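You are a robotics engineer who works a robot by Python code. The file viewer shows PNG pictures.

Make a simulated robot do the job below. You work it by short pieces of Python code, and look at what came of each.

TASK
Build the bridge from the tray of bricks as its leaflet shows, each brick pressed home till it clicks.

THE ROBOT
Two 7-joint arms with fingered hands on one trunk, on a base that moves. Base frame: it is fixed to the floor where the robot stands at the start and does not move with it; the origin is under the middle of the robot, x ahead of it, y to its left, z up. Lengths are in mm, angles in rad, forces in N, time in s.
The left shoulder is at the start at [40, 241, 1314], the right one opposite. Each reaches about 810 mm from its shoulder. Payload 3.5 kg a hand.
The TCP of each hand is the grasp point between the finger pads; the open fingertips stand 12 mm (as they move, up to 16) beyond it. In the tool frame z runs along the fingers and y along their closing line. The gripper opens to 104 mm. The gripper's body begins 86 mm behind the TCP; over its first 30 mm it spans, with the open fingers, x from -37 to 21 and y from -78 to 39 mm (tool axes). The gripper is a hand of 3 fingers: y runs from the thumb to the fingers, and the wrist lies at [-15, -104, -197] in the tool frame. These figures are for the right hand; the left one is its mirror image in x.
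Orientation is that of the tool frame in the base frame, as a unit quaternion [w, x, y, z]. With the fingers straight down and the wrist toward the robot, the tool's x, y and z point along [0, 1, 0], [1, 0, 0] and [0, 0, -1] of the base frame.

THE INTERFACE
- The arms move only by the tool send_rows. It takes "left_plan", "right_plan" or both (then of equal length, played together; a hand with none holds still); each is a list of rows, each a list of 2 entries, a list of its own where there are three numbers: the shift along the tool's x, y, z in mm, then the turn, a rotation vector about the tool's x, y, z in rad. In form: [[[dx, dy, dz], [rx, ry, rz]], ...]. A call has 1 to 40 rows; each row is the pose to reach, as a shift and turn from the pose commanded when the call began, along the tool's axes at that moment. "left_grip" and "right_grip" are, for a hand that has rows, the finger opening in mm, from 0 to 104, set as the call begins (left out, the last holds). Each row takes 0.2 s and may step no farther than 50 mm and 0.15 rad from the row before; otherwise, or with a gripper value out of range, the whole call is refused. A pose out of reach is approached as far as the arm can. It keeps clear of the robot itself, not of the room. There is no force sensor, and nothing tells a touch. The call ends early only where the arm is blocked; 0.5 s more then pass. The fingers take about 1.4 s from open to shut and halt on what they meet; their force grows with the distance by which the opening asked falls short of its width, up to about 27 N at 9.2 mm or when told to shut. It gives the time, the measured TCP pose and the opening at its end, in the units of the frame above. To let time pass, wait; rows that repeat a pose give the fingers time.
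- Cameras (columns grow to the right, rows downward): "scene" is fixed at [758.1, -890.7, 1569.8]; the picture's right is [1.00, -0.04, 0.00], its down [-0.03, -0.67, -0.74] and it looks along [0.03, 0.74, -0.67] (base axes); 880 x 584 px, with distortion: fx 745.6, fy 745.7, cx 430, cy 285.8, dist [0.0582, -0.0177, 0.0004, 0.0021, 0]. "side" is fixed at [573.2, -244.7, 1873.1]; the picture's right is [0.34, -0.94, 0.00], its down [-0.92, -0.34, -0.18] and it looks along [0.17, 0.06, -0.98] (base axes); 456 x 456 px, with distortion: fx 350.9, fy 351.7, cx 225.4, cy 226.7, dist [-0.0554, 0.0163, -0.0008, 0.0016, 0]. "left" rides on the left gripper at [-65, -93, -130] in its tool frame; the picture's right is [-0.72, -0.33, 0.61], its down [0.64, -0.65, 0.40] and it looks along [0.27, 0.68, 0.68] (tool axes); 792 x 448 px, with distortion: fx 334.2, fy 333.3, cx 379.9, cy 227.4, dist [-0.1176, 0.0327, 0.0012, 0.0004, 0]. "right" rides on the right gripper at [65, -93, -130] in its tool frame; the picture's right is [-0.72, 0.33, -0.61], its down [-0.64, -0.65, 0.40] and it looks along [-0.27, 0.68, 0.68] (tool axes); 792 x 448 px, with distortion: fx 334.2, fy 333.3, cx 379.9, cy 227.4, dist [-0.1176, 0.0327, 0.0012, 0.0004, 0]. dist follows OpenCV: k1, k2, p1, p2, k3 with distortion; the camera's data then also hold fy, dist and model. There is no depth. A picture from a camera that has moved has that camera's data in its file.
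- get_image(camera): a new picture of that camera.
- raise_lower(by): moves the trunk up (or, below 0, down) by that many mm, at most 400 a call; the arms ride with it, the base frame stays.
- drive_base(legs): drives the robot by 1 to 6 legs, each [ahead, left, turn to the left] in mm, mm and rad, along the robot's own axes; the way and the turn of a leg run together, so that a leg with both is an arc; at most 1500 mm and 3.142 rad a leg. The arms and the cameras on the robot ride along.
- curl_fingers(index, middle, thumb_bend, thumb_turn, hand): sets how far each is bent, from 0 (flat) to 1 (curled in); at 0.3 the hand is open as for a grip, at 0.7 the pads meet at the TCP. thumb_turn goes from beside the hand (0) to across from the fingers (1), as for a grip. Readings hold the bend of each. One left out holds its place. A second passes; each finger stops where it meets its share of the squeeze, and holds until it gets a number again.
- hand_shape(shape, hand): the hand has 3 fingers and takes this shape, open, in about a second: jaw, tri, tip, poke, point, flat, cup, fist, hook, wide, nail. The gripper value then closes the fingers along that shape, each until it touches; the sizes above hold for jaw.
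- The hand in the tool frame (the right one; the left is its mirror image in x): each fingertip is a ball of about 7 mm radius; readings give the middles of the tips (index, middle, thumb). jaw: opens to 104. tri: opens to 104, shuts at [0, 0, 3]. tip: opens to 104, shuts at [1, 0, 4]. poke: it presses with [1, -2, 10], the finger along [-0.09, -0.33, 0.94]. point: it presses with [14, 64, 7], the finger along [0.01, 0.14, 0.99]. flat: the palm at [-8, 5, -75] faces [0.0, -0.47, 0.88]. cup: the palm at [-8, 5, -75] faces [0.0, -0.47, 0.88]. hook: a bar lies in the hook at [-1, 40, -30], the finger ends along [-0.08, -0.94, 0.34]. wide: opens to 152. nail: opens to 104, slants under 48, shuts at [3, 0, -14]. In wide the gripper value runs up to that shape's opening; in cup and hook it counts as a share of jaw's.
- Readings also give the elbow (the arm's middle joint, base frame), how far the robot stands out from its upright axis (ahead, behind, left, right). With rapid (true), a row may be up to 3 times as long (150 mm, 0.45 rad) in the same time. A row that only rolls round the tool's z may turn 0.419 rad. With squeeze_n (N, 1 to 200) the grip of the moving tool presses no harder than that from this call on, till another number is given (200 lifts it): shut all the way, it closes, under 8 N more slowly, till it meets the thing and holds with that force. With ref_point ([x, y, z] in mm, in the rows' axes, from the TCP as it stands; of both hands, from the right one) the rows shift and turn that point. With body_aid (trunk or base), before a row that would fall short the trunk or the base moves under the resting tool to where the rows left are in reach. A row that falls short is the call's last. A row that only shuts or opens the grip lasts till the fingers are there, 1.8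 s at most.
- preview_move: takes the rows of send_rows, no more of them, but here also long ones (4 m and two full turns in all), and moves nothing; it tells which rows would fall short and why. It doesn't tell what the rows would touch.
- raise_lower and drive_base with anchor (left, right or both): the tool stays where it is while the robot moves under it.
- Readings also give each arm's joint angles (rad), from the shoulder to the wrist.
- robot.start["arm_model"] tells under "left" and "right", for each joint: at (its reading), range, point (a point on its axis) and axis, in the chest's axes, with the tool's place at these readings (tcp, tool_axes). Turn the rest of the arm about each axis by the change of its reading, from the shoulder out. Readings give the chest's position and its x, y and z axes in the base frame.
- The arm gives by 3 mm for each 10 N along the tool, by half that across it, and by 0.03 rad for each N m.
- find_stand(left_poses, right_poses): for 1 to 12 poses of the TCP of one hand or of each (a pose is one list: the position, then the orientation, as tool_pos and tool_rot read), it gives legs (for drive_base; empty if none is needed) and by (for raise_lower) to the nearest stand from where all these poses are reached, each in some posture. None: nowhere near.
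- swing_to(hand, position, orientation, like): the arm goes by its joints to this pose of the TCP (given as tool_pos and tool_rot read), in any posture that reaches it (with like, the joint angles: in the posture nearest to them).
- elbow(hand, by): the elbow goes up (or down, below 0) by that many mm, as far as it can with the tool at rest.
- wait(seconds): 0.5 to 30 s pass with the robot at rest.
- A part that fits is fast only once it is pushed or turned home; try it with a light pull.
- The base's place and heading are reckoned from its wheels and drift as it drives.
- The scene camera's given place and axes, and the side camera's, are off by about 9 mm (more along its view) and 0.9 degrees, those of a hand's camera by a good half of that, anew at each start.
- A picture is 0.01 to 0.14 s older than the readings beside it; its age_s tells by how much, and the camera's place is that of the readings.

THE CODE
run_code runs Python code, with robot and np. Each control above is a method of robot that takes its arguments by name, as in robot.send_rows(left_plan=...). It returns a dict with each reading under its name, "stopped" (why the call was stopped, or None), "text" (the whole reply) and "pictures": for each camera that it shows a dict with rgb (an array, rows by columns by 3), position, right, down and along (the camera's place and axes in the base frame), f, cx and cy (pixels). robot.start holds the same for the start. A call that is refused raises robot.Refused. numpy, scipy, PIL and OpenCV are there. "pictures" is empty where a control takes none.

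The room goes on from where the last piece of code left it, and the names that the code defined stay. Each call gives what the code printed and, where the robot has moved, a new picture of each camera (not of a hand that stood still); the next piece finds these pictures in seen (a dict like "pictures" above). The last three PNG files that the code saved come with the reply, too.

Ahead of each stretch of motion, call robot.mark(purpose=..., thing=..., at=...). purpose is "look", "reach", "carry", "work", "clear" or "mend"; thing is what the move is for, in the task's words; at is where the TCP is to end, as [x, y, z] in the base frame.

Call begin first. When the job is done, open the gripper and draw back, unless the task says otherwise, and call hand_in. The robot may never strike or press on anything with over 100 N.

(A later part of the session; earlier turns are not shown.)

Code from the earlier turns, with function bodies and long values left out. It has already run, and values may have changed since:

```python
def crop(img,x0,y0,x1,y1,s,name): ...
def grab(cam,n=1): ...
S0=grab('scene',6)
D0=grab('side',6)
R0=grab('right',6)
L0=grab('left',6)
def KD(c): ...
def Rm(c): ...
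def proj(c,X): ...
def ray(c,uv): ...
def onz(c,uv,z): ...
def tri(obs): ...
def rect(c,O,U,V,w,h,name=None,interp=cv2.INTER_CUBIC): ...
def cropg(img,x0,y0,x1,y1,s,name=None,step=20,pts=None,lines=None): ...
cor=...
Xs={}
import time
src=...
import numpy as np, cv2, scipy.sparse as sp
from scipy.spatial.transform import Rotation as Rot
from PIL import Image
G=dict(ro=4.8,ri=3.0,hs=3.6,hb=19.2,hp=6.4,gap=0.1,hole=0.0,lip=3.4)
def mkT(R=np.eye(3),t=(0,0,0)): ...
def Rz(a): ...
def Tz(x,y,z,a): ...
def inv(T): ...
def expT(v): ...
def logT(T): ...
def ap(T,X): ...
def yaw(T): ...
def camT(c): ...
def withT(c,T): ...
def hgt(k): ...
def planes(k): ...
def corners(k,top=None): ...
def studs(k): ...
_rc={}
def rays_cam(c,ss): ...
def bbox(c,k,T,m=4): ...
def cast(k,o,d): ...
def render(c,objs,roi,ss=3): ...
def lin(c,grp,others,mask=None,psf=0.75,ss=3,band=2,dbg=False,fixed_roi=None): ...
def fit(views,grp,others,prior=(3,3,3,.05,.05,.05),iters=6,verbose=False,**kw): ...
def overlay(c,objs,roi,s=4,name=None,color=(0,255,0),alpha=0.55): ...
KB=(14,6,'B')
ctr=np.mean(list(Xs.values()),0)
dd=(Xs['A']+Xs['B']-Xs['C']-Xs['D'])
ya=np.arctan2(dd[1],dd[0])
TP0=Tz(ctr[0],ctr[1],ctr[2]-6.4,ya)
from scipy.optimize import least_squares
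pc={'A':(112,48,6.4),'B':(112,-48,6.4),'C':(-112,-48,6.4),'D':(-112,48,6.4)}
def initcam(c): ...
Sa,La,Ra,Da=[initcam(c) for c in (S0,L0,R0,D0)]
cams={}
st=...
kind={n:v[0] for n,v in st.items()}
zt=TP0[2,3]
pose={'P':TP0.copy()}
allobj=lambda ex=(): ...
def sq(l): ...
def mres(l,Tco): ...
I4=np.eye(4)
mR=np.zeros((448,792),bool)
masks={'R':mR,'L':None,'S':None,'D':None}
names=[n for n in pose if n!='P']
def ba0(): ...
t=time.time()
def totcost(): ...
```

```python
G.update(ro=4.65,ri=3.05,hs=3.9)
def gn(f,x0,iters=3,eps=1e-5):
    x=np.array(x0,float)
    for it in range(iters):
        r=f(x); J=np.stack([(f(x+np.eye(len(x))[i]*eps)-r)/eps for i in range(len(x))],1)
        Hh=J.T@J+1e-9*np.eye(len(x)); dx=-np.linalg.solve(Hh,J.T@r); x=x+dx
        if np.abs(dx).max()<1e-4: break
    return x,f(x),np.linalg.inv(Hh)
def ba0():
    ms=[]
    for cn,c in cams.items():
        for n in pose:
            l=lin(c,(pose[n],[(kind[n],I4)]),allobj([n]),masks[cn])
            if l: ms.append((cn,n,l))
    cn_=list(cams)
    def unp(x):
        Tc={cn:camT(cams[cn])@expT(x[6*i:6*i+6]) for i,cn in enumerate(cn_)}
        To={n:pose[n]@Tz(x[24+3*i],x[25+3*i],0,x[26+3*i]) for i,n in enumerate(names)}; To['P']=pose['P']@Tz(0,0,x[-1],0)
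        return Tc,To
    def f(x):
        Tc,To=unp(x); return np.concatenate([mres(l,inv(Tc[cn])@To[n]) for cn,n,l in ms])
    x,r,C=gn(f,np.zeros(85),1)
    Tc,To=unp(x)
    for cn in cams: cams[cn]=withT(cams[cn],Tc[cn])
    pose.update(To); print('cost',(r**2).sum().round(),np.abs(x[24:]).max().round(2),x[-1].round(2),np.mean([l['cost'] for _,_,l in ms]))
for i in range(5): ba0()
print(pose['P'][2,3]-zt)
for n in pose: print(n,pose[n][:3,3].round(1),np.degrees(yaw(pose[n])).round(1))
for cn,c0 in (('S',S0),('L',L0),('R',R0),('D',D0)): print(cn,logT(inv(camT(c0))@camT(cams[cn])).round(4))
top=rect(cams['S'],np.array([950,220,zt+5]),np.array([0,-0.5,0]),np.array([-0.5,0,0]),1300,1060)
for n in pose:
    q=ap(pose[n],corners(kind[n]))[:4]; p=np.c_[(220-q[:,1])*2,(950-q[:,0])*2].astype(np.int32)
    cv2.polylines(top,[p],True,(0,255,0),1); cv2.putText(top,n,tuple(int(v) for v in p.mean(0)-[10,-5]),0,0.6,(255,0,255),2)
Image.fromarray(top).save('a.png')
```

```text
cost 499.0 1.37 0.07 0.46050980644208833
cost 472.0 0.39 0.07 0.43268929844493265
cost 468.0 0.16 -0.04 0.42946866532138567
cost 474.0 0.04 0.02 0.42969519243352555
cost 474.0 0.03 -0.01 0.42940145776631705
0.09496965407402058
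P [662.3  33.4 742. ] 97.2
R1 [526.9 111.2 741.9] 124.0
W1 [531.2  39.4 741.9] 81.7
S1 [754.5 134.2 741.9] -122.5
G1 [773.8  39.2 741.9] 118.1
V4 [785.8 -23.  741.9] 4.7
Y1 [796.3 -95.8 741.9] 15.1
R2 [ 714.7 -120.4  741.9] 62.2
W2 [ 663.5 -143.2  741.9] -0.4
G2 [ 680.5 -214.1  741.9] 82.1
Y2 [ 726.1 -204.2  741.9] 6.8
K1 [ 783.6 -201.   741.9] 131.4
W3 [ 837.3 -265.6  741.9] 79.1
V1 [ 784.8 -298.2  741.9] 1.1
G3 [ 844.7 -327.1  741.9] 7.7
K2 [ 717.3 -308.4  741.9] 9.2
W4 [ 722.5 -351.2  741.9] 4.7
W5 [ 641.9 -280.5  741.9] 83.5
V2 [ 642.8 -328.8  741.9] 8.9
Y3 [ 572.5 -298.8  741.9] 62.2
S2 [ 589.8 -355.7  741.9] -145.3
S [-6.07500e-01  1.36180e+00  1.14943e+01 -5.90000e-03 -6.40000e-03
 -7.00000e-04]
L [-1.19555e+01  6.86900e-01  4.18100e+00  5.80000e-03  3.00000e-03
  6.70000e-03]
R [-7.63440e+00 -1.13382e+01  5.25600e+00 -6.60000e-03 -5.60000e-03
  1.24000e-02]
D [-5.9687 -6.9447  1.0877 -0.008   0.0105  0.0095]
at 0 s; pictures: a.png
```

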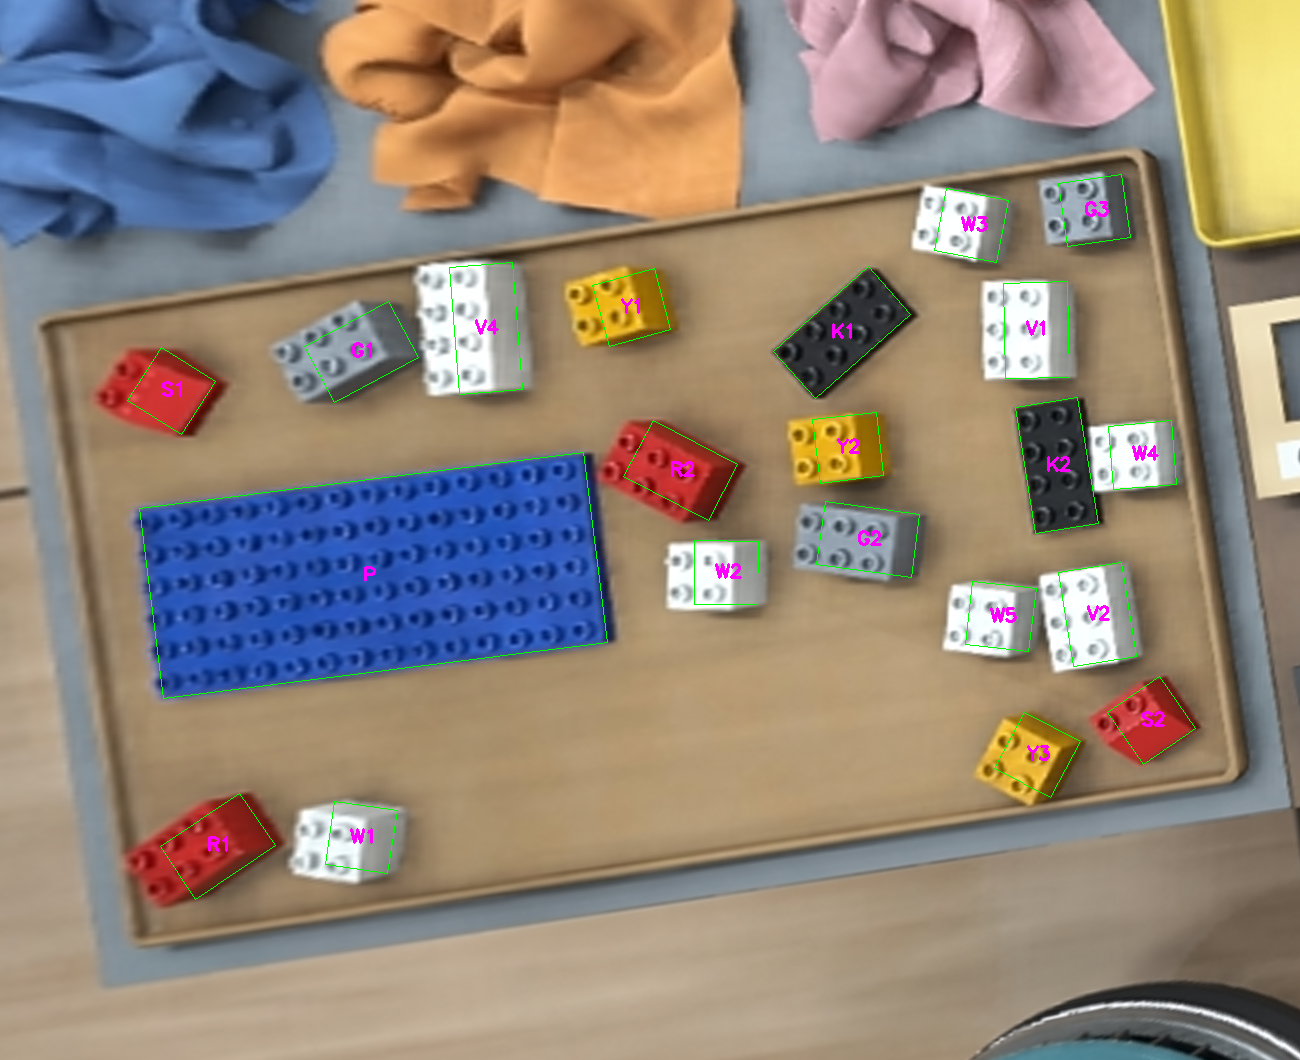

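```python
# absolute placement of the map from the cameras' priors
def fa(x):
    Tw=mkT(t=(700,-100,742))@Tz(x[0],x[1],x[2],x[3])@mkT(Rot.from_rotvec([x[4],x[5],0]).as_matrix())@mkT(t=(-700,100,-742)); r=[x[4:6]/0.0005]
    for cn,c0,s in (('S',S0,1),('L',L0,.55),('R',R0,.55),('D',D0,1)):
        r.append(logT(inv(camT(c0))@Tw@camT(cams[cn]))/(np.array([5,5,8,.009,.009,.009])*s))
    fa.T=Tw
    return np.concatenate(r)
x,r,C=gn(fa,np.zeros(6)); fa(x); print(x.round(4),r.round(1),np.sqrt(np.diag(C)).round(3))
cropg(cams['S']['rgb'],440,390,530,500,10,'a.png',10)
def toolR(psi): 
    y=np.array([np.cos(psi),np.sin(psi),0]); z=np.array([0,0,-1.]); return np.c_[np.cross(y,z),y,z]
def quat(R): q=Rot.from_matrix(R).as_quat(); return [float(q[3]),float(q[0]),float(q[1]),float(q[2])]
def qR(q): return Rot.from_quat([q[1],q[2],q[3],q[0]]).as_matrix()
def ps(p,d): return [float(v) for v in p]+quat(toolR(np.radians(d)))
need=[ps((845,-327,757),8),ps((837,-266,757),-11),ps((774,39,757),28),ps((786,-23,757),95),ps((785,-298,757),91),ps((527,111,757),34),ps((531,39,757),-8),ps((754,134,757),-32),ps((590,-356,757),125),ps((652,113,890),7),ps((572,-299,757),-28),ps((715,-120,757),-28)]
r=robot.find_stand(right_poses=need); print(r['text'])
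print(onz(cams['S'],[(176,470)],100),onz(cams['S'],[(176,470)],0))
print(robot.start['text'])
```

```text
[-7.2405e+00 -7.6626e+00  9.5880e-01  8.8000e-03 -1.0000e-04 -1.0000e-04] [-0.3 -0.2 -0.1  1.1  0.7 -0.7 -1.4 -0.8 -0.7 -0.4 -1.2  0.1 -0.1  0.1
 -0.4 -0.1  0.7 -0.2 -1.8  1.3 -0.   0.3 -0.2 -0.9  1.   0.1] [2.083 1.981 2.18  0.003 0.    0.   ]
legs: [[225.0, -75.0, 0.0], [0.0, 0.0, 1.047]]
by: -100.0
[[213.67335016 106.30096486 100.        ]] [[176.42935073 174.02088015   0.        ]]
t: 0.0
left_tool_pos: [397.4, 101.6, 1048.8]
left_tool_rot: [0.0, 0.708, 0.706, -0.001]
left_grip_width: 103.8
left_shape: jaw
left_bend: [0.3, 0.3, 0.3, 0.97]
left_fingertips: [[-6.0, 57.9, 2.5], [11.2, 58.6, 4.0], [-0.1, -59.6, 2.2]]
left_joint angles: [0.4, 0.091, -0.569, 2.304, -0.096, -1.998, 0.529]
left_elbow: [163.1, 251.8, 1037.0]
right_tool_pos: [388.1, -269.1, 965.0]
right_tool_rot: [-0.001, 0.707, 0.707, -0.001]
right_grip_width: 103.6
right_shape: jaw
right_bend: [0.3, 0.3, 0.3, 0.97]
right_fingertips: [[6.2, 58.5, 3.2], [-10.8, 58.7, 4.2], [-0.2, -58.6, 2.0]]
right_joint angles: [-0.024, 0.443, -0.068, 2.299, 0.279, -1.508, 0.339]
right_elbow: [47.5, -367.0, 1038.7]
trunk travel left (down, up): [-410.0, 344.0]
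robot x, y, heading: [3.1, -0.3, -0.007]
stands out: [473.0, 240.0, 323.0, 435.0]
chest position: [19.0, 0.1, 1315.5]
chest axes: [[0.9984, 0.0, -0.0567], [0.0, 1.0, 0.0], [0.0567, 0.0, 0.9984]]
at 0 s; pictures: scene, side, a.png
```

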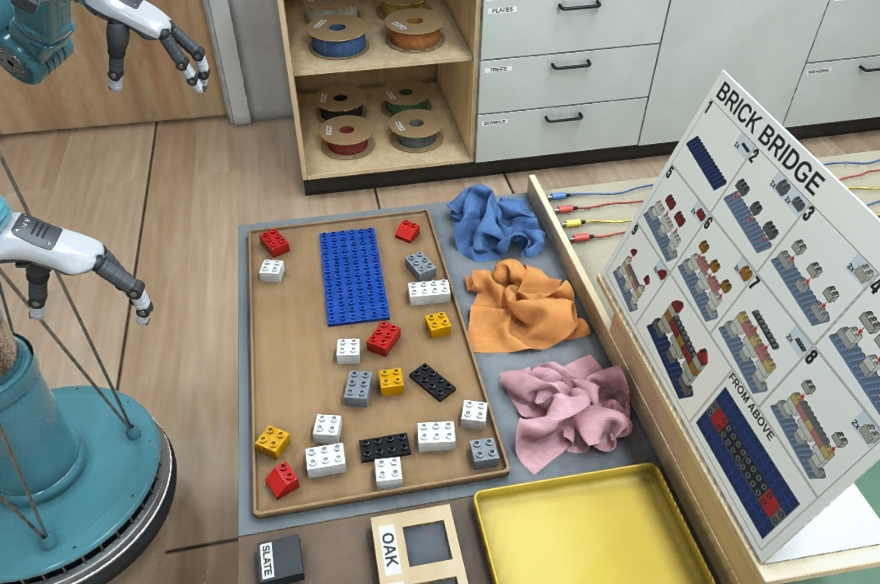

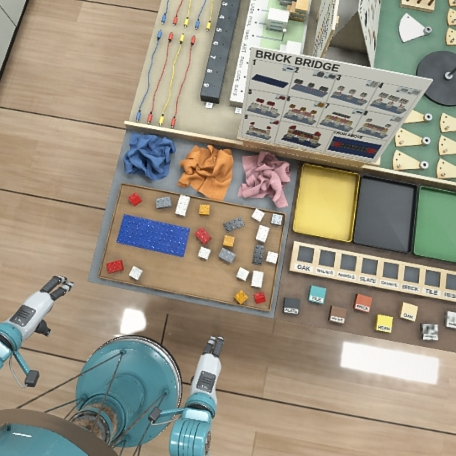

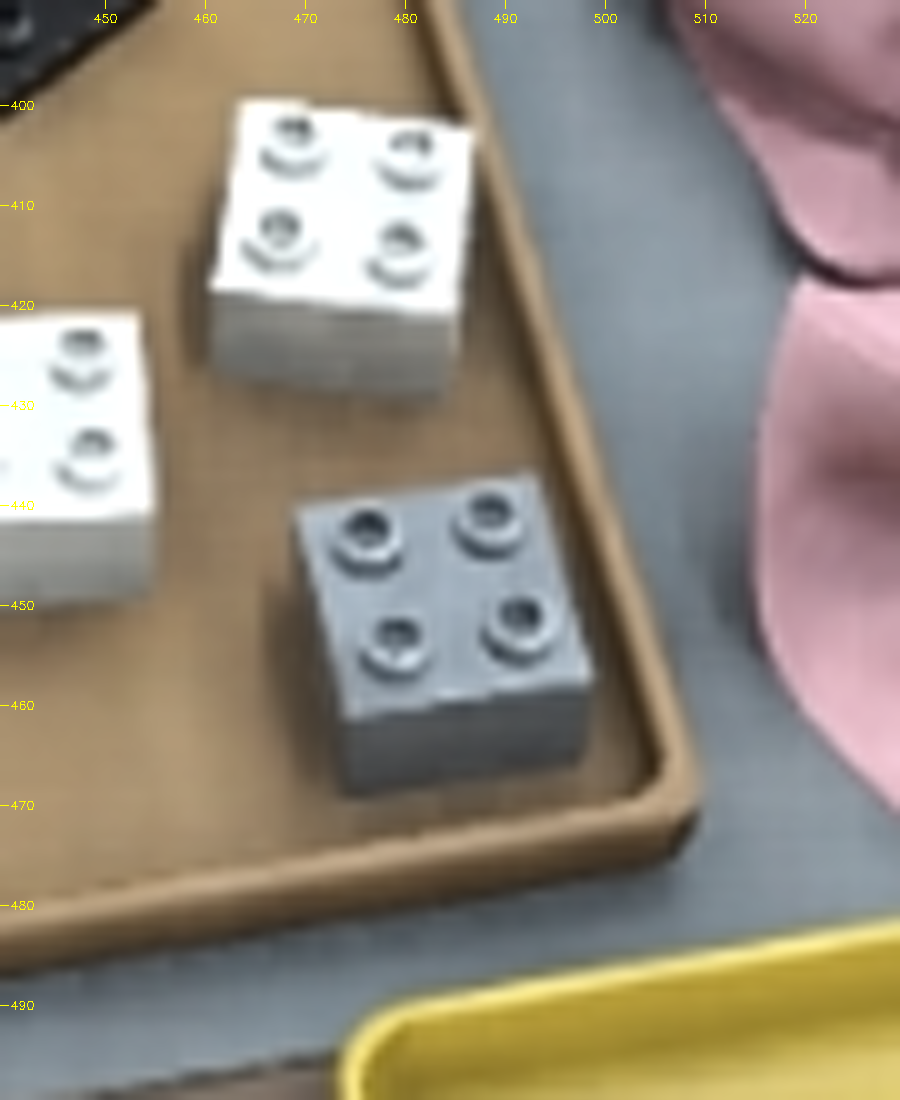

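```python
Tw=fa.T.copy()
for n in pose: pose[n]=Tw@pose[n]
for cn in cams: cams[cn]=withT(cams[cn],Tw@camT(cams[cn]))
AM=robot.start['arm_model']
def fk(h,q):
    m=AM[h]; T=np.eye(4); pts=[]
    for i in range(7):
        p=np.array(m['point'][i]); a=np.array(m['axis'][i]); a=a/np.linalg.norm(a)
        pts.append(ap(T,p))
        R=cv2.Rodrigues(a*(q[i]-m['at'][i]))[0]; T=T@mkT(R,p-R@p)
    return T@mkT(np.array(m['tool_axes']).T,m['tcp']),pts
def chestT(r): return mkT(np.array(r['chest axes']).T,r['chest position'])
print((chestT(robot.start)@fk('right',robot.start['right_joint angles'])[0]).round(2))
def ik(h,Tc,Tt,q0=None):
    m=AM[h]; lo,hi=np.array(m['range']).T; mid=(lo+hi)/2; q0=np.array(m['at'] if q0 is None else q0)
    def f(q):
        T,_=fk(h,q); E=inv(Tt)@Tc@T
        return np.r_[E[:3,3],cv2.Rodrigues(E[:3,:3])[0].ravel()*300,0.5*((q-mid)/(hi-lo)*2)**3,0.05*(q-q0)]
    r=least_squares(f,np.clip(q0,lo+1e-3,hi-1e-3),bounds=(lo,hi),max_nfev=40)
    return r.x,np.linalg.norm(r.fun[:6]),np.minimum(r.x-lo,hi-r.x)
zt=pose['P'][2,3]; print(zt)
tests=[('G3',8),('W3',-11),('G1',28),('G2',-8),('G2',82),('V4',95),('V4',-85),('V1',91),('V2',99),('K2',99),('K1',41),('R1',34),('W1',-8),('S1',-32),('S2',125),('Y3',-28),('R2',-28),('W2',90)]
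pts=[(n,pose[n][:3,3]+[0,0,16],d) for n,d in tests]+[('Pl',ap(pose['P'],(88,0,22)),7.7),('Pr',ap(pose['P'],(-88,0,22)),7.7),('Pr90',ap(pose['P'],(-88,0,22)),97.7),('Plh',ap(pose['P'],(80,0,160)),7.7),('Prh',ap(pose['P'],(-80,0,160)),7.7)]
def evalstand(x,y,a,dz,h='right'):
    Tc=Tz(x,y,dz,a)@chestT(robot.start); o=[]
    for n,p,d in pts:
        q,e,mg=ik(h,Tc,mkT(toolR(np.radians(d)),p)); o.append(f"{n}/{d}:"+(f"X{e:.0f}" if e>1 else f"{mg.min():.2f}(j{mg.argmin()+1},e{q[3]:.1f})"))
    print((x,y,a,dz),h,' '.join(o))
t=time.time()
evalstand(200,0,0.13,-130); evalstand(210,-50,0.13,-130); evalstand(210,-50,0.4,-130);evalstand(210,-50,0.13,-130,'left'); print(time.time()-t)
```

```text
[[   0.      1.      0.    387.2 ]
 [   1.     -0.      0.   -268.51]
 [   0.      0.     -1.    965.22]
 [   0.      0.      0.      1.  ]]
742.9213097914694
(200, 0, 0.13, -130) right G3/8:0.83(j2,e1.0) W3/-11:0.76(j2,e1.2) G1/28:0.43(j2,e1.2) G2/-8:0.58(j4,e1.9) G2/82:0.98(j6,e1.4) V4/95:X4 V4/-85:X27 V1/91:X14 V2/99:0.70(j6,e1.3) K2/99:0.61(j6,e0.8) K1/41:0.95(j2,e1.3) R1/34:0.29(j2,e1.9) W1/-8:0.26(j2,e1.9) S1/-32:X17 S2/125:0.55(j6,e1.3) Y3/-28:0.27(j4,e2.2) R2/-28:0.44(j2,e1.7) W2/90:0.89(j6,e1.5) Pl/7.7:0.37(j2,e1.4) Pr/7.7:0.64(j6,e1.8) Pr90/97.7:0.76(j6,e1.4) Plh/7.7:0.34(j6,e1.7) Prh/7.7:0.20(j6,e2.1)
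(210, -50, 0.13, -130) right G3/8:0.79(j2,e1.1) W3/-11:0.59(j2,e1.3) G1/28:0.36(j2,e1.1) G2/-8:0.56(j4,e2.0) G2/82:0.96(j6,e1.5) V4/95:X6 V4/-85:X42 V1/91:0.41(j4,e0.4) V2/99:0.81(j6,e1.4) K2/99:0.73(j6,e1.0) K1/41:0.80(j2,e1.4) R1/34:0.25(j2,e1.7) W1/-8:0.25(j2,e1.8) S1/-32:X46 S2/125:0.61(j6,e1.5) Y3/-28:0.24(j4,e2.3) R2/-28:0.39(j2,e1.6) W2/90:0.82(j6,e1.6) Pl/7.7:0.22(j2,e1.3) Pr/7.7:0.59(j6,e1.8) Pr90/97.7:0.80(j2,e1.4) Plh/7.7:0.30(j6,e1.6) Prh/7.7:0.17(j6,e2.0)
(210, -50, 0.4, -130) right G3/8:0.94(j6,e1.5) W3/-11:0.79(j6,e1.6) G1/28:0.69(j2,e1.5) G2/-8:0.36(j4,e2.2) G2/82:0.74(j4,e1.8) V4/95:0.87(j6,e1.1) V4/-85:0.08(j2,e0.5) V1/91:0.76(j6,e1.0) V2/99:0.77(j1,e1.6) K2/99:0.82(j6,e1.3) K1/41:0.86(j4,e1.7) R1/34:0.38(j2,e1.9) W1/-8:0.24(j2,e1.9) S1/-32:0.00(j2,e0.6) S2/125:0.65(j1,e1.7) Y3/-28:0.10(j4,e2.4) R2/-28:0.39(j2,e1.9) W2/90:0.70(j4,e1.8) Pl/7.7:0.35(j2,e1.6) Pr/7.7:0.49(j4,e2.0) Pr90/97.7:0.83(j4,e1.7) Plh/7.7:0.05(j6,e1.8) Prh/7.7:0.05(j6,e2.3)
(210, -50, 0.13, -130) left G3/8:X191 W3/-11:X129 G1/28:0.22(j2,e1.0) G2/-8:X22 G2/82:X138 V4/95:X85 V4/-85:X32 V1/91:X244 V2/99:X225 K2/99:X232 K1/41:X117 R1/34:0.20(j6,e2.1) W1/-8:0.39(j4,e2.1) S1/-32:0.69(j2,e1.3) S2/125:X259 Y3/-28:X40 R2/-28:0.10(j2,e1.0) W2/90:X89 Pl/7.7:0.61(j6,e1.8) Pr/7.7:0.24(j2,e1.4) Pr90/97.7:X41 Plh/7.7:0.16(j6,e2.1) Prh/7.7:0.20(j6,e1.7)
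6.8383238315582275
at 0 s; pictures: none, as the robot has not moved
```

```python
for s_ in ((220,0,0.25,-150),(220,30,0.15,-170),(200,0,0.25,-170),(210,20,0.25,-130)):
    evalstand(*s_)
evalstand(220,0,0.25,-150,'left')
print(onz(cams['S'],[(239,226),(239,583)],zt-4), onz(cams['D'],[(90,281),(273,317)],zt-4))
```

```text
(220, 0, 0.25, -150) right G3/8:0.92(j6,e1.3) W3/-11:0.78(j6,e1.5) G1/28:0.53(j2,e1.5) G2/-8:0.36(j4,e2.2) G2/82:0.81(j4,e1.7) V4/95:0.73(j6,e1.0) V4/-85:0.09(j2,e0.7) V1/91:0.61(j6,e0.8) V2/99:0.80(j6,e1.5) K2/99:0.63(j6,e1.2) K1/41:0.91(j6,e1.6) R1/34:0.42(j2,e2.0) W1/-8:0.32(j2,e2.1) S1/-32:0.00(j2,e0.8) S2/125:0.55(j6,e1.6) Y3/-28:0.10(j4,e2.4) R2/-28:0.42(j2,e1.9) W2/90:0.74(j4,e1.8) Pl/7.7:0.41(j6,e1.7) Pr/7.7:0.44(j4,e2.1) Pr90/97.7:0.78(j6,e1.7) Plh/7.7:0.04(j6,e1.9) Prh/7.7:0.03(j6,e2.3)
(220, 30, 0.15, -170) right G3/8:0.88(j6,e1.2) W3/-11:0.77(j6,e1.4) G1/28:0.52(j2,e1.5) G2/-8:0.39(j4,e2.1) G2/82:0.90(j4,e1.6) V4/95:0.66(j6,e0.9) V4/-85:0.06(j2,e0.7) V1/91:0.50(j6,e0.5) V2/99:0.68(j6,e1.4) K2/99:0.54(j6,e1.0) K1/41:0.87(j6,e1.5) R1/34:0.39(j4,e2.1) W1/-8:0.33(j6,e2.2) S1/-32:0.00(j2,e0.9) S2/125:0.45(j6,e1.4) Y3/-28:0.12(j4,e2.4) R2/-28:0.39(j6,e1.9) W2/90:0.81(j4,e1.7) Pl/7.7:0.38(j6,e1.7) Pr/7.7:0.43(j4,e2.1) Pr90/97.7:0.71(j6,e1.6) Plh/7.7:0.11(j6,e1.9) Prh/7.7:0.03(j6,e2.3)
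(200, 0, 0.25, -170) right G3/8:0.88(j6,e1.3) W3/-11:0.75(j6,e1.5) G1/28:0.52(j2,e1.5) G2/-8:0.38(j4,e2.1) G2/82:0.85(j4,e1.7) V4/95:0.70(j6,e0.9) V4/-85:0.05(j2,e0.5) V1/91:0.52(j6,e0.7) V2/99:0.76(j6,e1.5) K2/99:0.54(j6,e1.1) K1/41:0.84(j6,e1.5) R1/34:0.44(j2,e2.1) W1/-8:0.28(j2,e2.1) S1/-32:0.00(j2,e0.8) S2/125:0.48(j6,e1.5) Y3/-28:0.09(j4,e2.4) R2/-28:0.39(j6,e1.9) W2/90:0.78(j4,e1.7) Pl/7.7:0.38(j6,e1.7) Pr/7.7:0.46(j4,e2.1) Pr90/97.7:0.74(j6,e1.6) Plh/7.7:0.06(j6,e1.9) Prh/7.7:0.01(j6,e2.2)
(210, 20, 0.25, -130) right G3/8:0.99(j2,e1.2) W3/-11:0.89(j6,e1.4) G1/28:0.61(j2,e1.5) G2/-8:0.45(j4,e2.1) G2/82:0.94(j4,e1.6) V4/95:0.81(j6,e0.9) V4/-85:0.05(j2,e0.6) V1/91:0.43(j4,e0.5) V2/99:0.75(j6,e1.4) K2/99:0.62(j6,e1.0) K1/41:0.95(j6,e1.5) R1/34:0.35(j2,e2.0) W1/-8:0.36(j2,e2.1) S1/-32:0.03(j2,e0.8) S2/125:0.55(j6,e1.4) Y3/-28:0.20(j4,e2.3) R2/-28:0.34(j2,e1.9) W2/90:0.85(j4,e1.7) Pl/7.7:0.48(j6,e1.7) Pr/7.7:0.49(j4,e2.0) Pr90/97.7:0.85(j6,e1.6) Plh/7.7:0.09(j6,e1.9) Prh/7.7:0.13(j6,e2.3)
(220, 0, 0.25, -150) left G3/8:X248 W3/-11:X182 G1/28:0.04(j2,e0.6) G2/-8:X80 G2/82:X196 V4/95:X126 V4/-85:X50 V1/91:X300 V2/99:X284 K2/99:X290 K1/41:X171 R1/34:0.12(j6,e2.0) W1/-8:0.47(j2,e2.0) S1/-32:0.44(j2,e1.2) S2/125:X316 Y3/-28:X99 R2/-28:X8 W2/90:X145 Pl/7.7:0.38(j2,e1.8) Pr/7.7:0.12(j2,e1.2) Pr90/97.7:X91 Plh/7.7:0.12(j6,e2.0) Prh/7.7:0.17(j2,e1.5)
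[[ 445.93203408  167.49363965  738.92130979]
 [ 550.26210235 -486.79353609  738.92130979]] [[ 445.87300207  162.84511456  738.92130979]
 [ 542.25377136 -426.53769006  738.92130979]]
at 0 s; pictures: none, as the robot has not moved
```

```python
print('left leg foot',tri([(cams['R'],(43,266)),(cams['L'],(572,375))]), onz(cams['R'],[(43,266),(33,262),(51,260)],0).round())
print('right leg foot',tri([(cams['R'],(244,360)),(cams['L'],(712,237))]))
print('shelf corner',onz(cams['R'],[(22,178),(200,280)],200).round(),onz(cams['L'],[(725,175),(600,290)],200).round())
cropg(cams['L']['rgb'],460,100,792,448,4,'a.png')
print(onz(cams['D'],[(130,336),(181,385)],60))
evalstand(205,10,0.22,-125)
```

```text
left leg foot (array([479.33718064, 166.24909641, -33.11752482]), [array([-0.3,  0.2]), array([-0.1, -0.2])]) [[475. 155.   0.]
 [470. 178.   0.]
 [496. 155.   0.]]
right leg foot (array([ 601.71108538, -451.62311666, -150.78732355]), [array([ 0.2, -0.3]), array([0.3, 0.3])])
shelf corner [[ 561.  267.  200.]
 [ 616. -174.  200.]] [[ 622. -465.  200.]
 [ 576.  -49.  200.]]
[[ 189.8382679   108.62897631   60.        ]
 [  59.94261875 -215.40806142   60.        ]]
(205, 10, 0.22, -125) right G3/8:0.92(j2,e1.1) W3/-11:0.87(j2,e1.3) G1/28:0.52(j2,e1.4) G2/-8:0.50(j4,e2.0) G2/82:0.99(j4,e1.5) V4/95:0.67(j4,e0.7) V4/-85:X6 V1/91:X2 V2/99:0.78(j6,e1.3) K2/99:0.59(j6,e0.9) K1/41:0.98(j6,e1.4) R1/34:0.28(j2,e2.0) W1/-8:0.33(j2,e2.0) S1/-32:0.00(j2,e0.6) S2/125:0.52(j6,e1.4) Y3/-28:0.23(j4,e2.3) R2/-28:0.40(j2,e1.8) W2/90:0.91(j4,e1.6) Pl/7.7:0.44(j2,e1.6) Pr/7.7:0.56(j4,e1.9) Pr90/97.7:0.83(j6,e1.5) Plh/7.7:0.15(j6,e1.9) Prh/7.7:0.16(j6,e2.2)
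at 0 s; pictures: a.png
```

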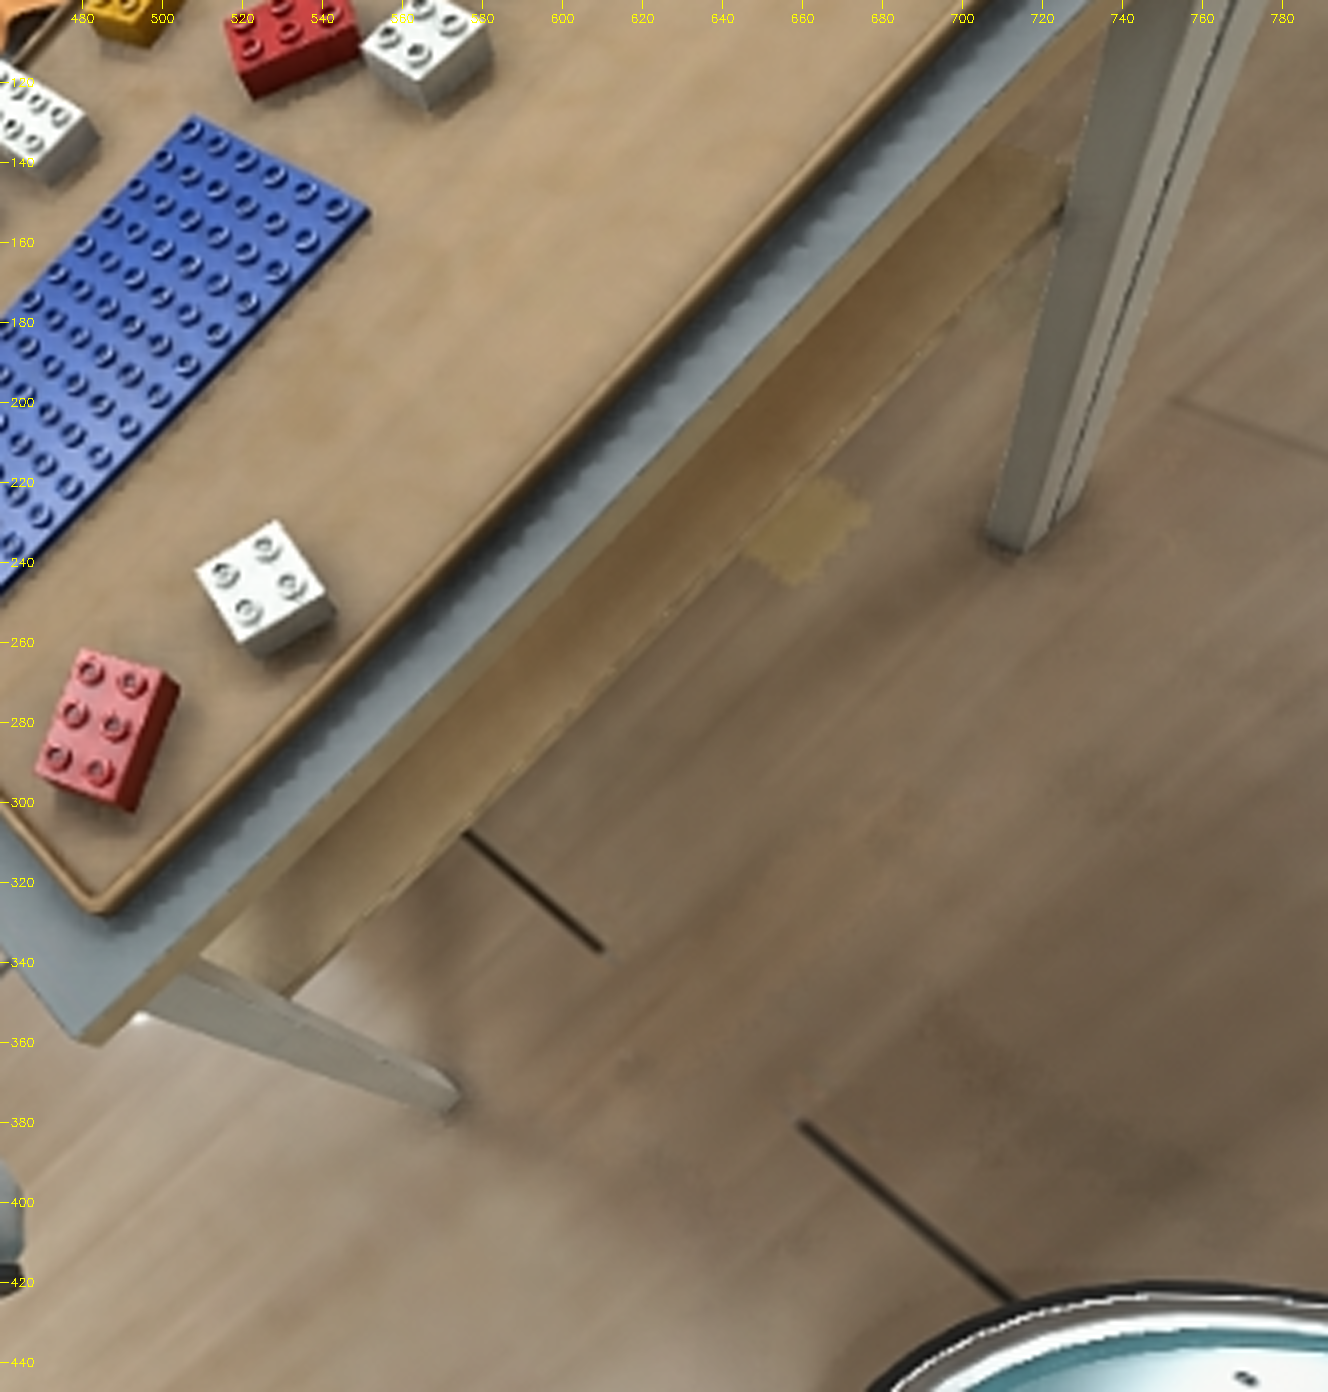

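```python
LOG=[]
def keep(r):
    global last
    last=r; LOG.append({k:v for k,v in r.items() if k!='pictures'}); return r
robot.mark(purpose='reach',thing='tray of bricks',at=[660,-180,840])
r=keep(robot.drive_base(legs=[[215,-29,0.225]])); print(r['text'])
r=keep(robot.raise_lower(by=-125)); print(r['text'])
```

```text
t: 2.0
left_tool_pos: [583.6, 185.1, 1049.5]
left_tool_rot: [0.0, 0.623, 0.782, 0.0]
left_grip_width: 103.8
left_shape: jaw
left_bend: [0.3, 0.3, 0.3, 0.97]
left_fingertips: [[-6.0, 57.9, 2.5], [11.2, 58.6, 4.0], [-0.1, -59.6, 2.2]]
left_joint angles: [0.4, 0.091, -0.569, 2.304, -0.096, -1.998, 0.529]
left_elbow: [323.3, 279.6, 1036.6]
right_tool_pos: [659.0, -177.8, 965.0]
right_tool_rot: [0.0, 0.622, 0.783, 0.0]
right_grip_width: 103.6
right_shape: jaw
right_bend: [0.3, 0.3, 0.3, 0.97]
right_fingertips: [[6.2, 58.5, 3.2], [-10.8, 58.7, 4.2], [-0.2, -58.6, 2.0]]
right_joint angles: [-0.024, 0.443, -0.068, 2.299, 0.279, -1.508, 0.339]
right_elbow: [352.7, -352.2, 1037.9]
trunk travel left (down, up): [-410.0, 345.0]
robot x, y, heading: [219.6, -2.3, 0.23]
stands out: [474.0, 240.0, 323.0, 435.0]
chest position: [241.3, 0.5, 1315.4]
chest axes: [[0.9727, 0.225, -0.0573], [-0.2254, 0.9743, 0.0001], [0.0559, 0.0128, 0.9984]]
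t: 4.1
left_tool_pos: [584.6, 184.6, 924.9]
left_tool_rot: [-0.001, 0.622, 0.783, -0.001]
left_grip_width: 103.8
left_shape: jaw
left_bend: [0.3, 0.3, 0.3, 0.97]
left_fingertips: [[-6.0, 57.9, 2.5], [11.2, 58.6, 4.0], [-0.1, -59.6, 2.2]]
left_joint angles: [0.325, -0.077, -0.51, 2.403, -0.309, -2.009, 0.304]
left_elbow: [322.6, 230.1, 897.9]
right_tool_pos: [661.3, -178.4, 840.1]
right_tool_rot: [0.0, 0.623, 0.782, -0.001]
right_grip_width: 103.6
right_shape: jaw
right_bend: [0.3, 0.3, 0.3, 0.97]
right_fingertips: [[6.2, 58.5, 3.2], [-10.8, 58.7, 4.2], [-0.2, -58.6, 2.0]]
right_joint angles: [-0.045, 0.476, -0.045, 2.396, 0.281, -1.501, 0.374]
right_elbow: [354.7, -359.5, 919.3]
trunk travel left (down, up): [-285.0, 470.0]
robot x, y, heading: [220.1, -2.3, 0.23]
stands out: [473.0, 240.0, 298.0, 446.0]
chest position: [270.1, 7.5, 1191.6]
chest axes: [[0.9647, 0.2234, -0.1395], [-0.2256, 0.9742, 0.0], [0.1359, 0.0315, 0.9902]]
at 4 s; pictures: scene, right, left, side
```

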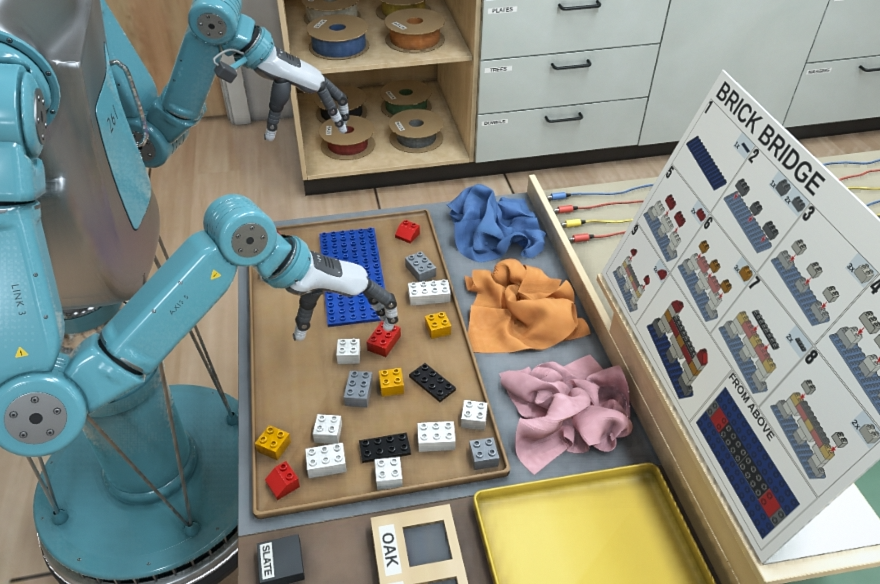

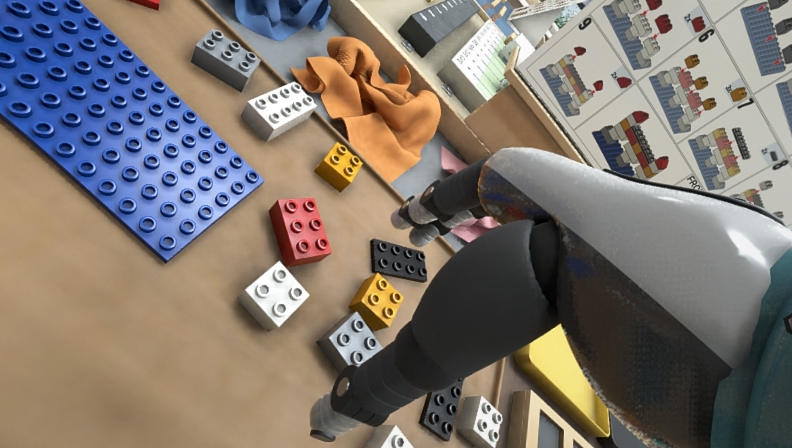

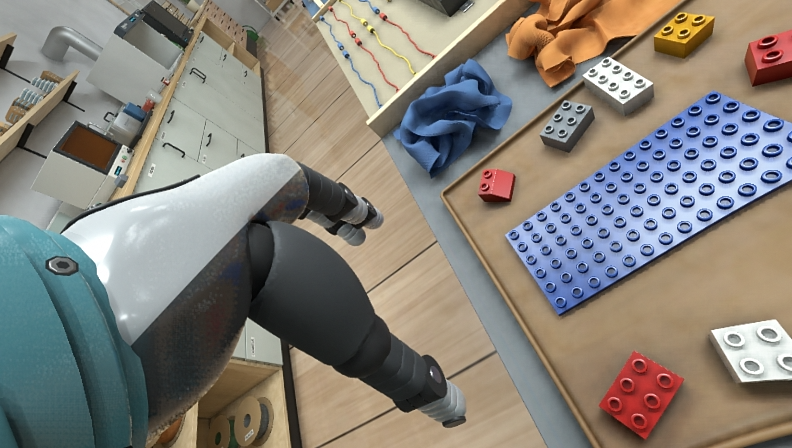

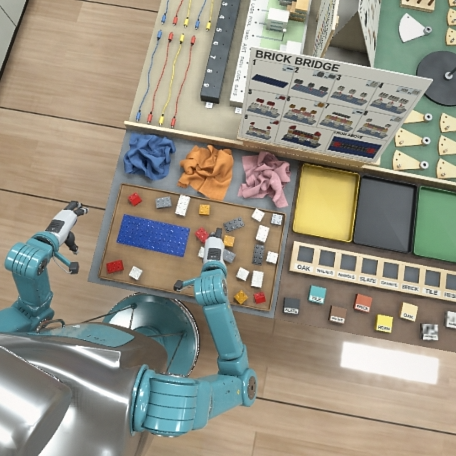

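```python
def toolT(r,h): return mkT(qR(r[h+'_tool_rot']),r[h+'_tool_pos'])
def locate(c,mask,use=None,iters=6,verbose=False,extra=(),prior=(10,10,10,.03,.03,.03),grps=None):
    """fit the camera pose to the map; returns cam, information of a twist in the camera frame"""
    if grps is None: grps=[(pose[n],[(kind[n],I4)],allobj([n])+list(extra)) for n in (use or pose)]
    T0=camT(c)
    for it in range(iters):
        ms=[(Tg,lin(c,(Tg,parts),oth,mask)) for Tg,parts,oth in grps]; ms=[m for m in ms if m[1]]
        Tc=camT(c)
        f=lambda v:np.concatenate([mres(l,inv(Tc@expT(v))@Tg) for Tg,l in ms]+[logT(inv(T0)@Tc@expT(v))/prior])
        v,r,C=gn(f,np.zeros(6),1); c=withT(c,Tc@expT(v))
        if verbose: print(v.round(3),np.mean([l['cost'] for _,l in ms]).round(3),len(ms))
        if np.abs(v[:3]).max()<0.03 and np.abs(v[3:]).max()<2e-4: break
    return c,C
def pnp(c,obs):
    f=lambda v:np.r_[np.concatenate([(proj(withT(c,camT(c)@expT(v)),X)[0]-uv)/1.0 for X,uv in obs]),v[:3]/10,v[3:]/0.012]
    v,r,C=gn(f,np.zeros(6),5); print(v.round(3),r.round(1)); return withT(c,camT(c)@expT(v))
ctop=lambda n:ap(pose[n],(0,0,hgt(kind[n])+2))
R1_=grab('right',3); L1_=grab('left',3)
Rc=pnp(R1_,[(ap(pose['P'],pc['D']),(165,256)),(ap(pose['P'],pc['C']),(263,180)),(ctop('W2'),(276,290)),(ctop('G1'),(227,52)),(ctop('Y1'),(341,160)),(ctop('Y2'),(379,297)),(ctop('W4'),(482,416))])
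Lc=pnp(L1_,[(ap(pose['P'],pc['A']),(558,311)),(ap(pose['P'],pc['B']),(505,234)),(ap(pose['P'],pc['C']),(715,90)),(ctop('R1'),(641,394)),(ctop('G1'),(566,119)),(ctop('Y1'),(683,28))])
Rc,CR=locate(Rc,mR,verbose=True); Lc,CL=locate(Lc,None,verbose=True)
print(logT(inv(camT(R1_))@camT(Rc)).round(4),np.sqrt(np.diag(CR)).round(4)); print(logT(inv(camT(L1_))@camT(Lc)).round(4),np.sqrt(np.diag(CL)).round(4))
print(logT(inv(camT(R0))@camT(cams['R'])).round(4),logT(inv(camT(L0))@camT(cams['L'])).round(4))
overlay(Rc,allobj(),(0,0,520,448),3,'a.png'); overlay(Lc,allobj(),(460,0,792,448),4,'b.png')
print((inv(toolT(last,'right'))@camT(R1_)).round(4),(inv(toolT(robot.start,'right'))@camT(R0)).round(4))
```

```text
[-1.054  2.696 -2.598 -0.003  0.004  0.005] [ 0.2  1.9 -1.4 -0.4  0.2 -1.4  1.2 -0.3 -0.4  0.4  0.3 -1.3 -0.1  1.
 -0.1  0.3 -0.3 -0.3  0.4  0.4]
[-1.833  3.988 -4.065  0.015  0.006 -0.007] [ 0.5  3.1 -0.6 -0.3 -0.3  0.5 -0.2 -2.  -0.3 -0.1  0.7 -0.9 -0.2  0.4
 -0.4  1.3  0.5 -0.6]
[-0.167 -1.988  0.422 -0.006 -0.002 -0.002] 1.161 10
[-0.185 -0.733  1.142 -0.002 -0.003 -0.   ] 1.098 10
[-3.810e-01 -4.300e-02  1.371e+00  0.000e+00 -3.000e-03  1.000e-03] 1.024 10
[-0.1    0.612  1.212  0.002 -0.003  0.002] 0.812 10
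[-0.002  0.594  0.69   0.002 -0.002  0.001] 0.596 10
[ 0.03   0.136  0.156  0.    -0.     0.   ] 0.505 10
[ 1.069e+00 -2.199e+00 -1.075e+00 -3.000e-03 -2.000e-03  6.000e-03] 1.006 8
[ 2.860e-01 -2.656e+00 -7.760e-01 -5.000e-03 -1.000e-03  5.000e-03] 0.787 8
[ 2.600e-01 -1.133e+00 -4.160e-01 -2.000e-03 -1.000e-03  2.000e-03] 0.61 8
[ 0.083 -0.099 -0.02  -0.    -0.     0.   ] 0.569 8
[ 0.022  0.003  0.01   0.    -0.    -0.   ] 0.569 8
[-1.8604  1.3166  2.3977 -0.0057 -0.0081  0.0076] [0.0407 0.0452 0.0301 0.0002 0.0002 0.0001]
[-1.3840e-01 -2.0731e+00 -6.4229e+00  4.3000e-03  1.1000e-03  5.7000e-03] [0.0874 0.0881 0.0685 0.0002 0.0003 0.0002]
[-1.184e+00 -3.914e-01  3.216e+00 -1.200e-03 -9.000e-03  6.400e-03] [-1.7912e+00 -1.1765e+00 -5.2552e+00  5.0000e-04 -5.0000e-04  6.0000e-04]
[[  -0.7192   -0.6414   -0.2672   63.6461]
 [   0.3255   -0.6507    0.686   -95.0419]
 [  -0.6138    0.4064    0.6768 -129.5309]
 [   0.        0.        0.        1.    ]] [[  -0.7182   -0.6414   -0.2699   65.1   ]
 [   0.3246   -0.6519    0.6853  -93.5654]
 [  -0.6155    0.4045    0.6764 -129.0358]
 [   0.        0.        0.        1.    ]]
at 4 s; pictures: a.png, b.png
```

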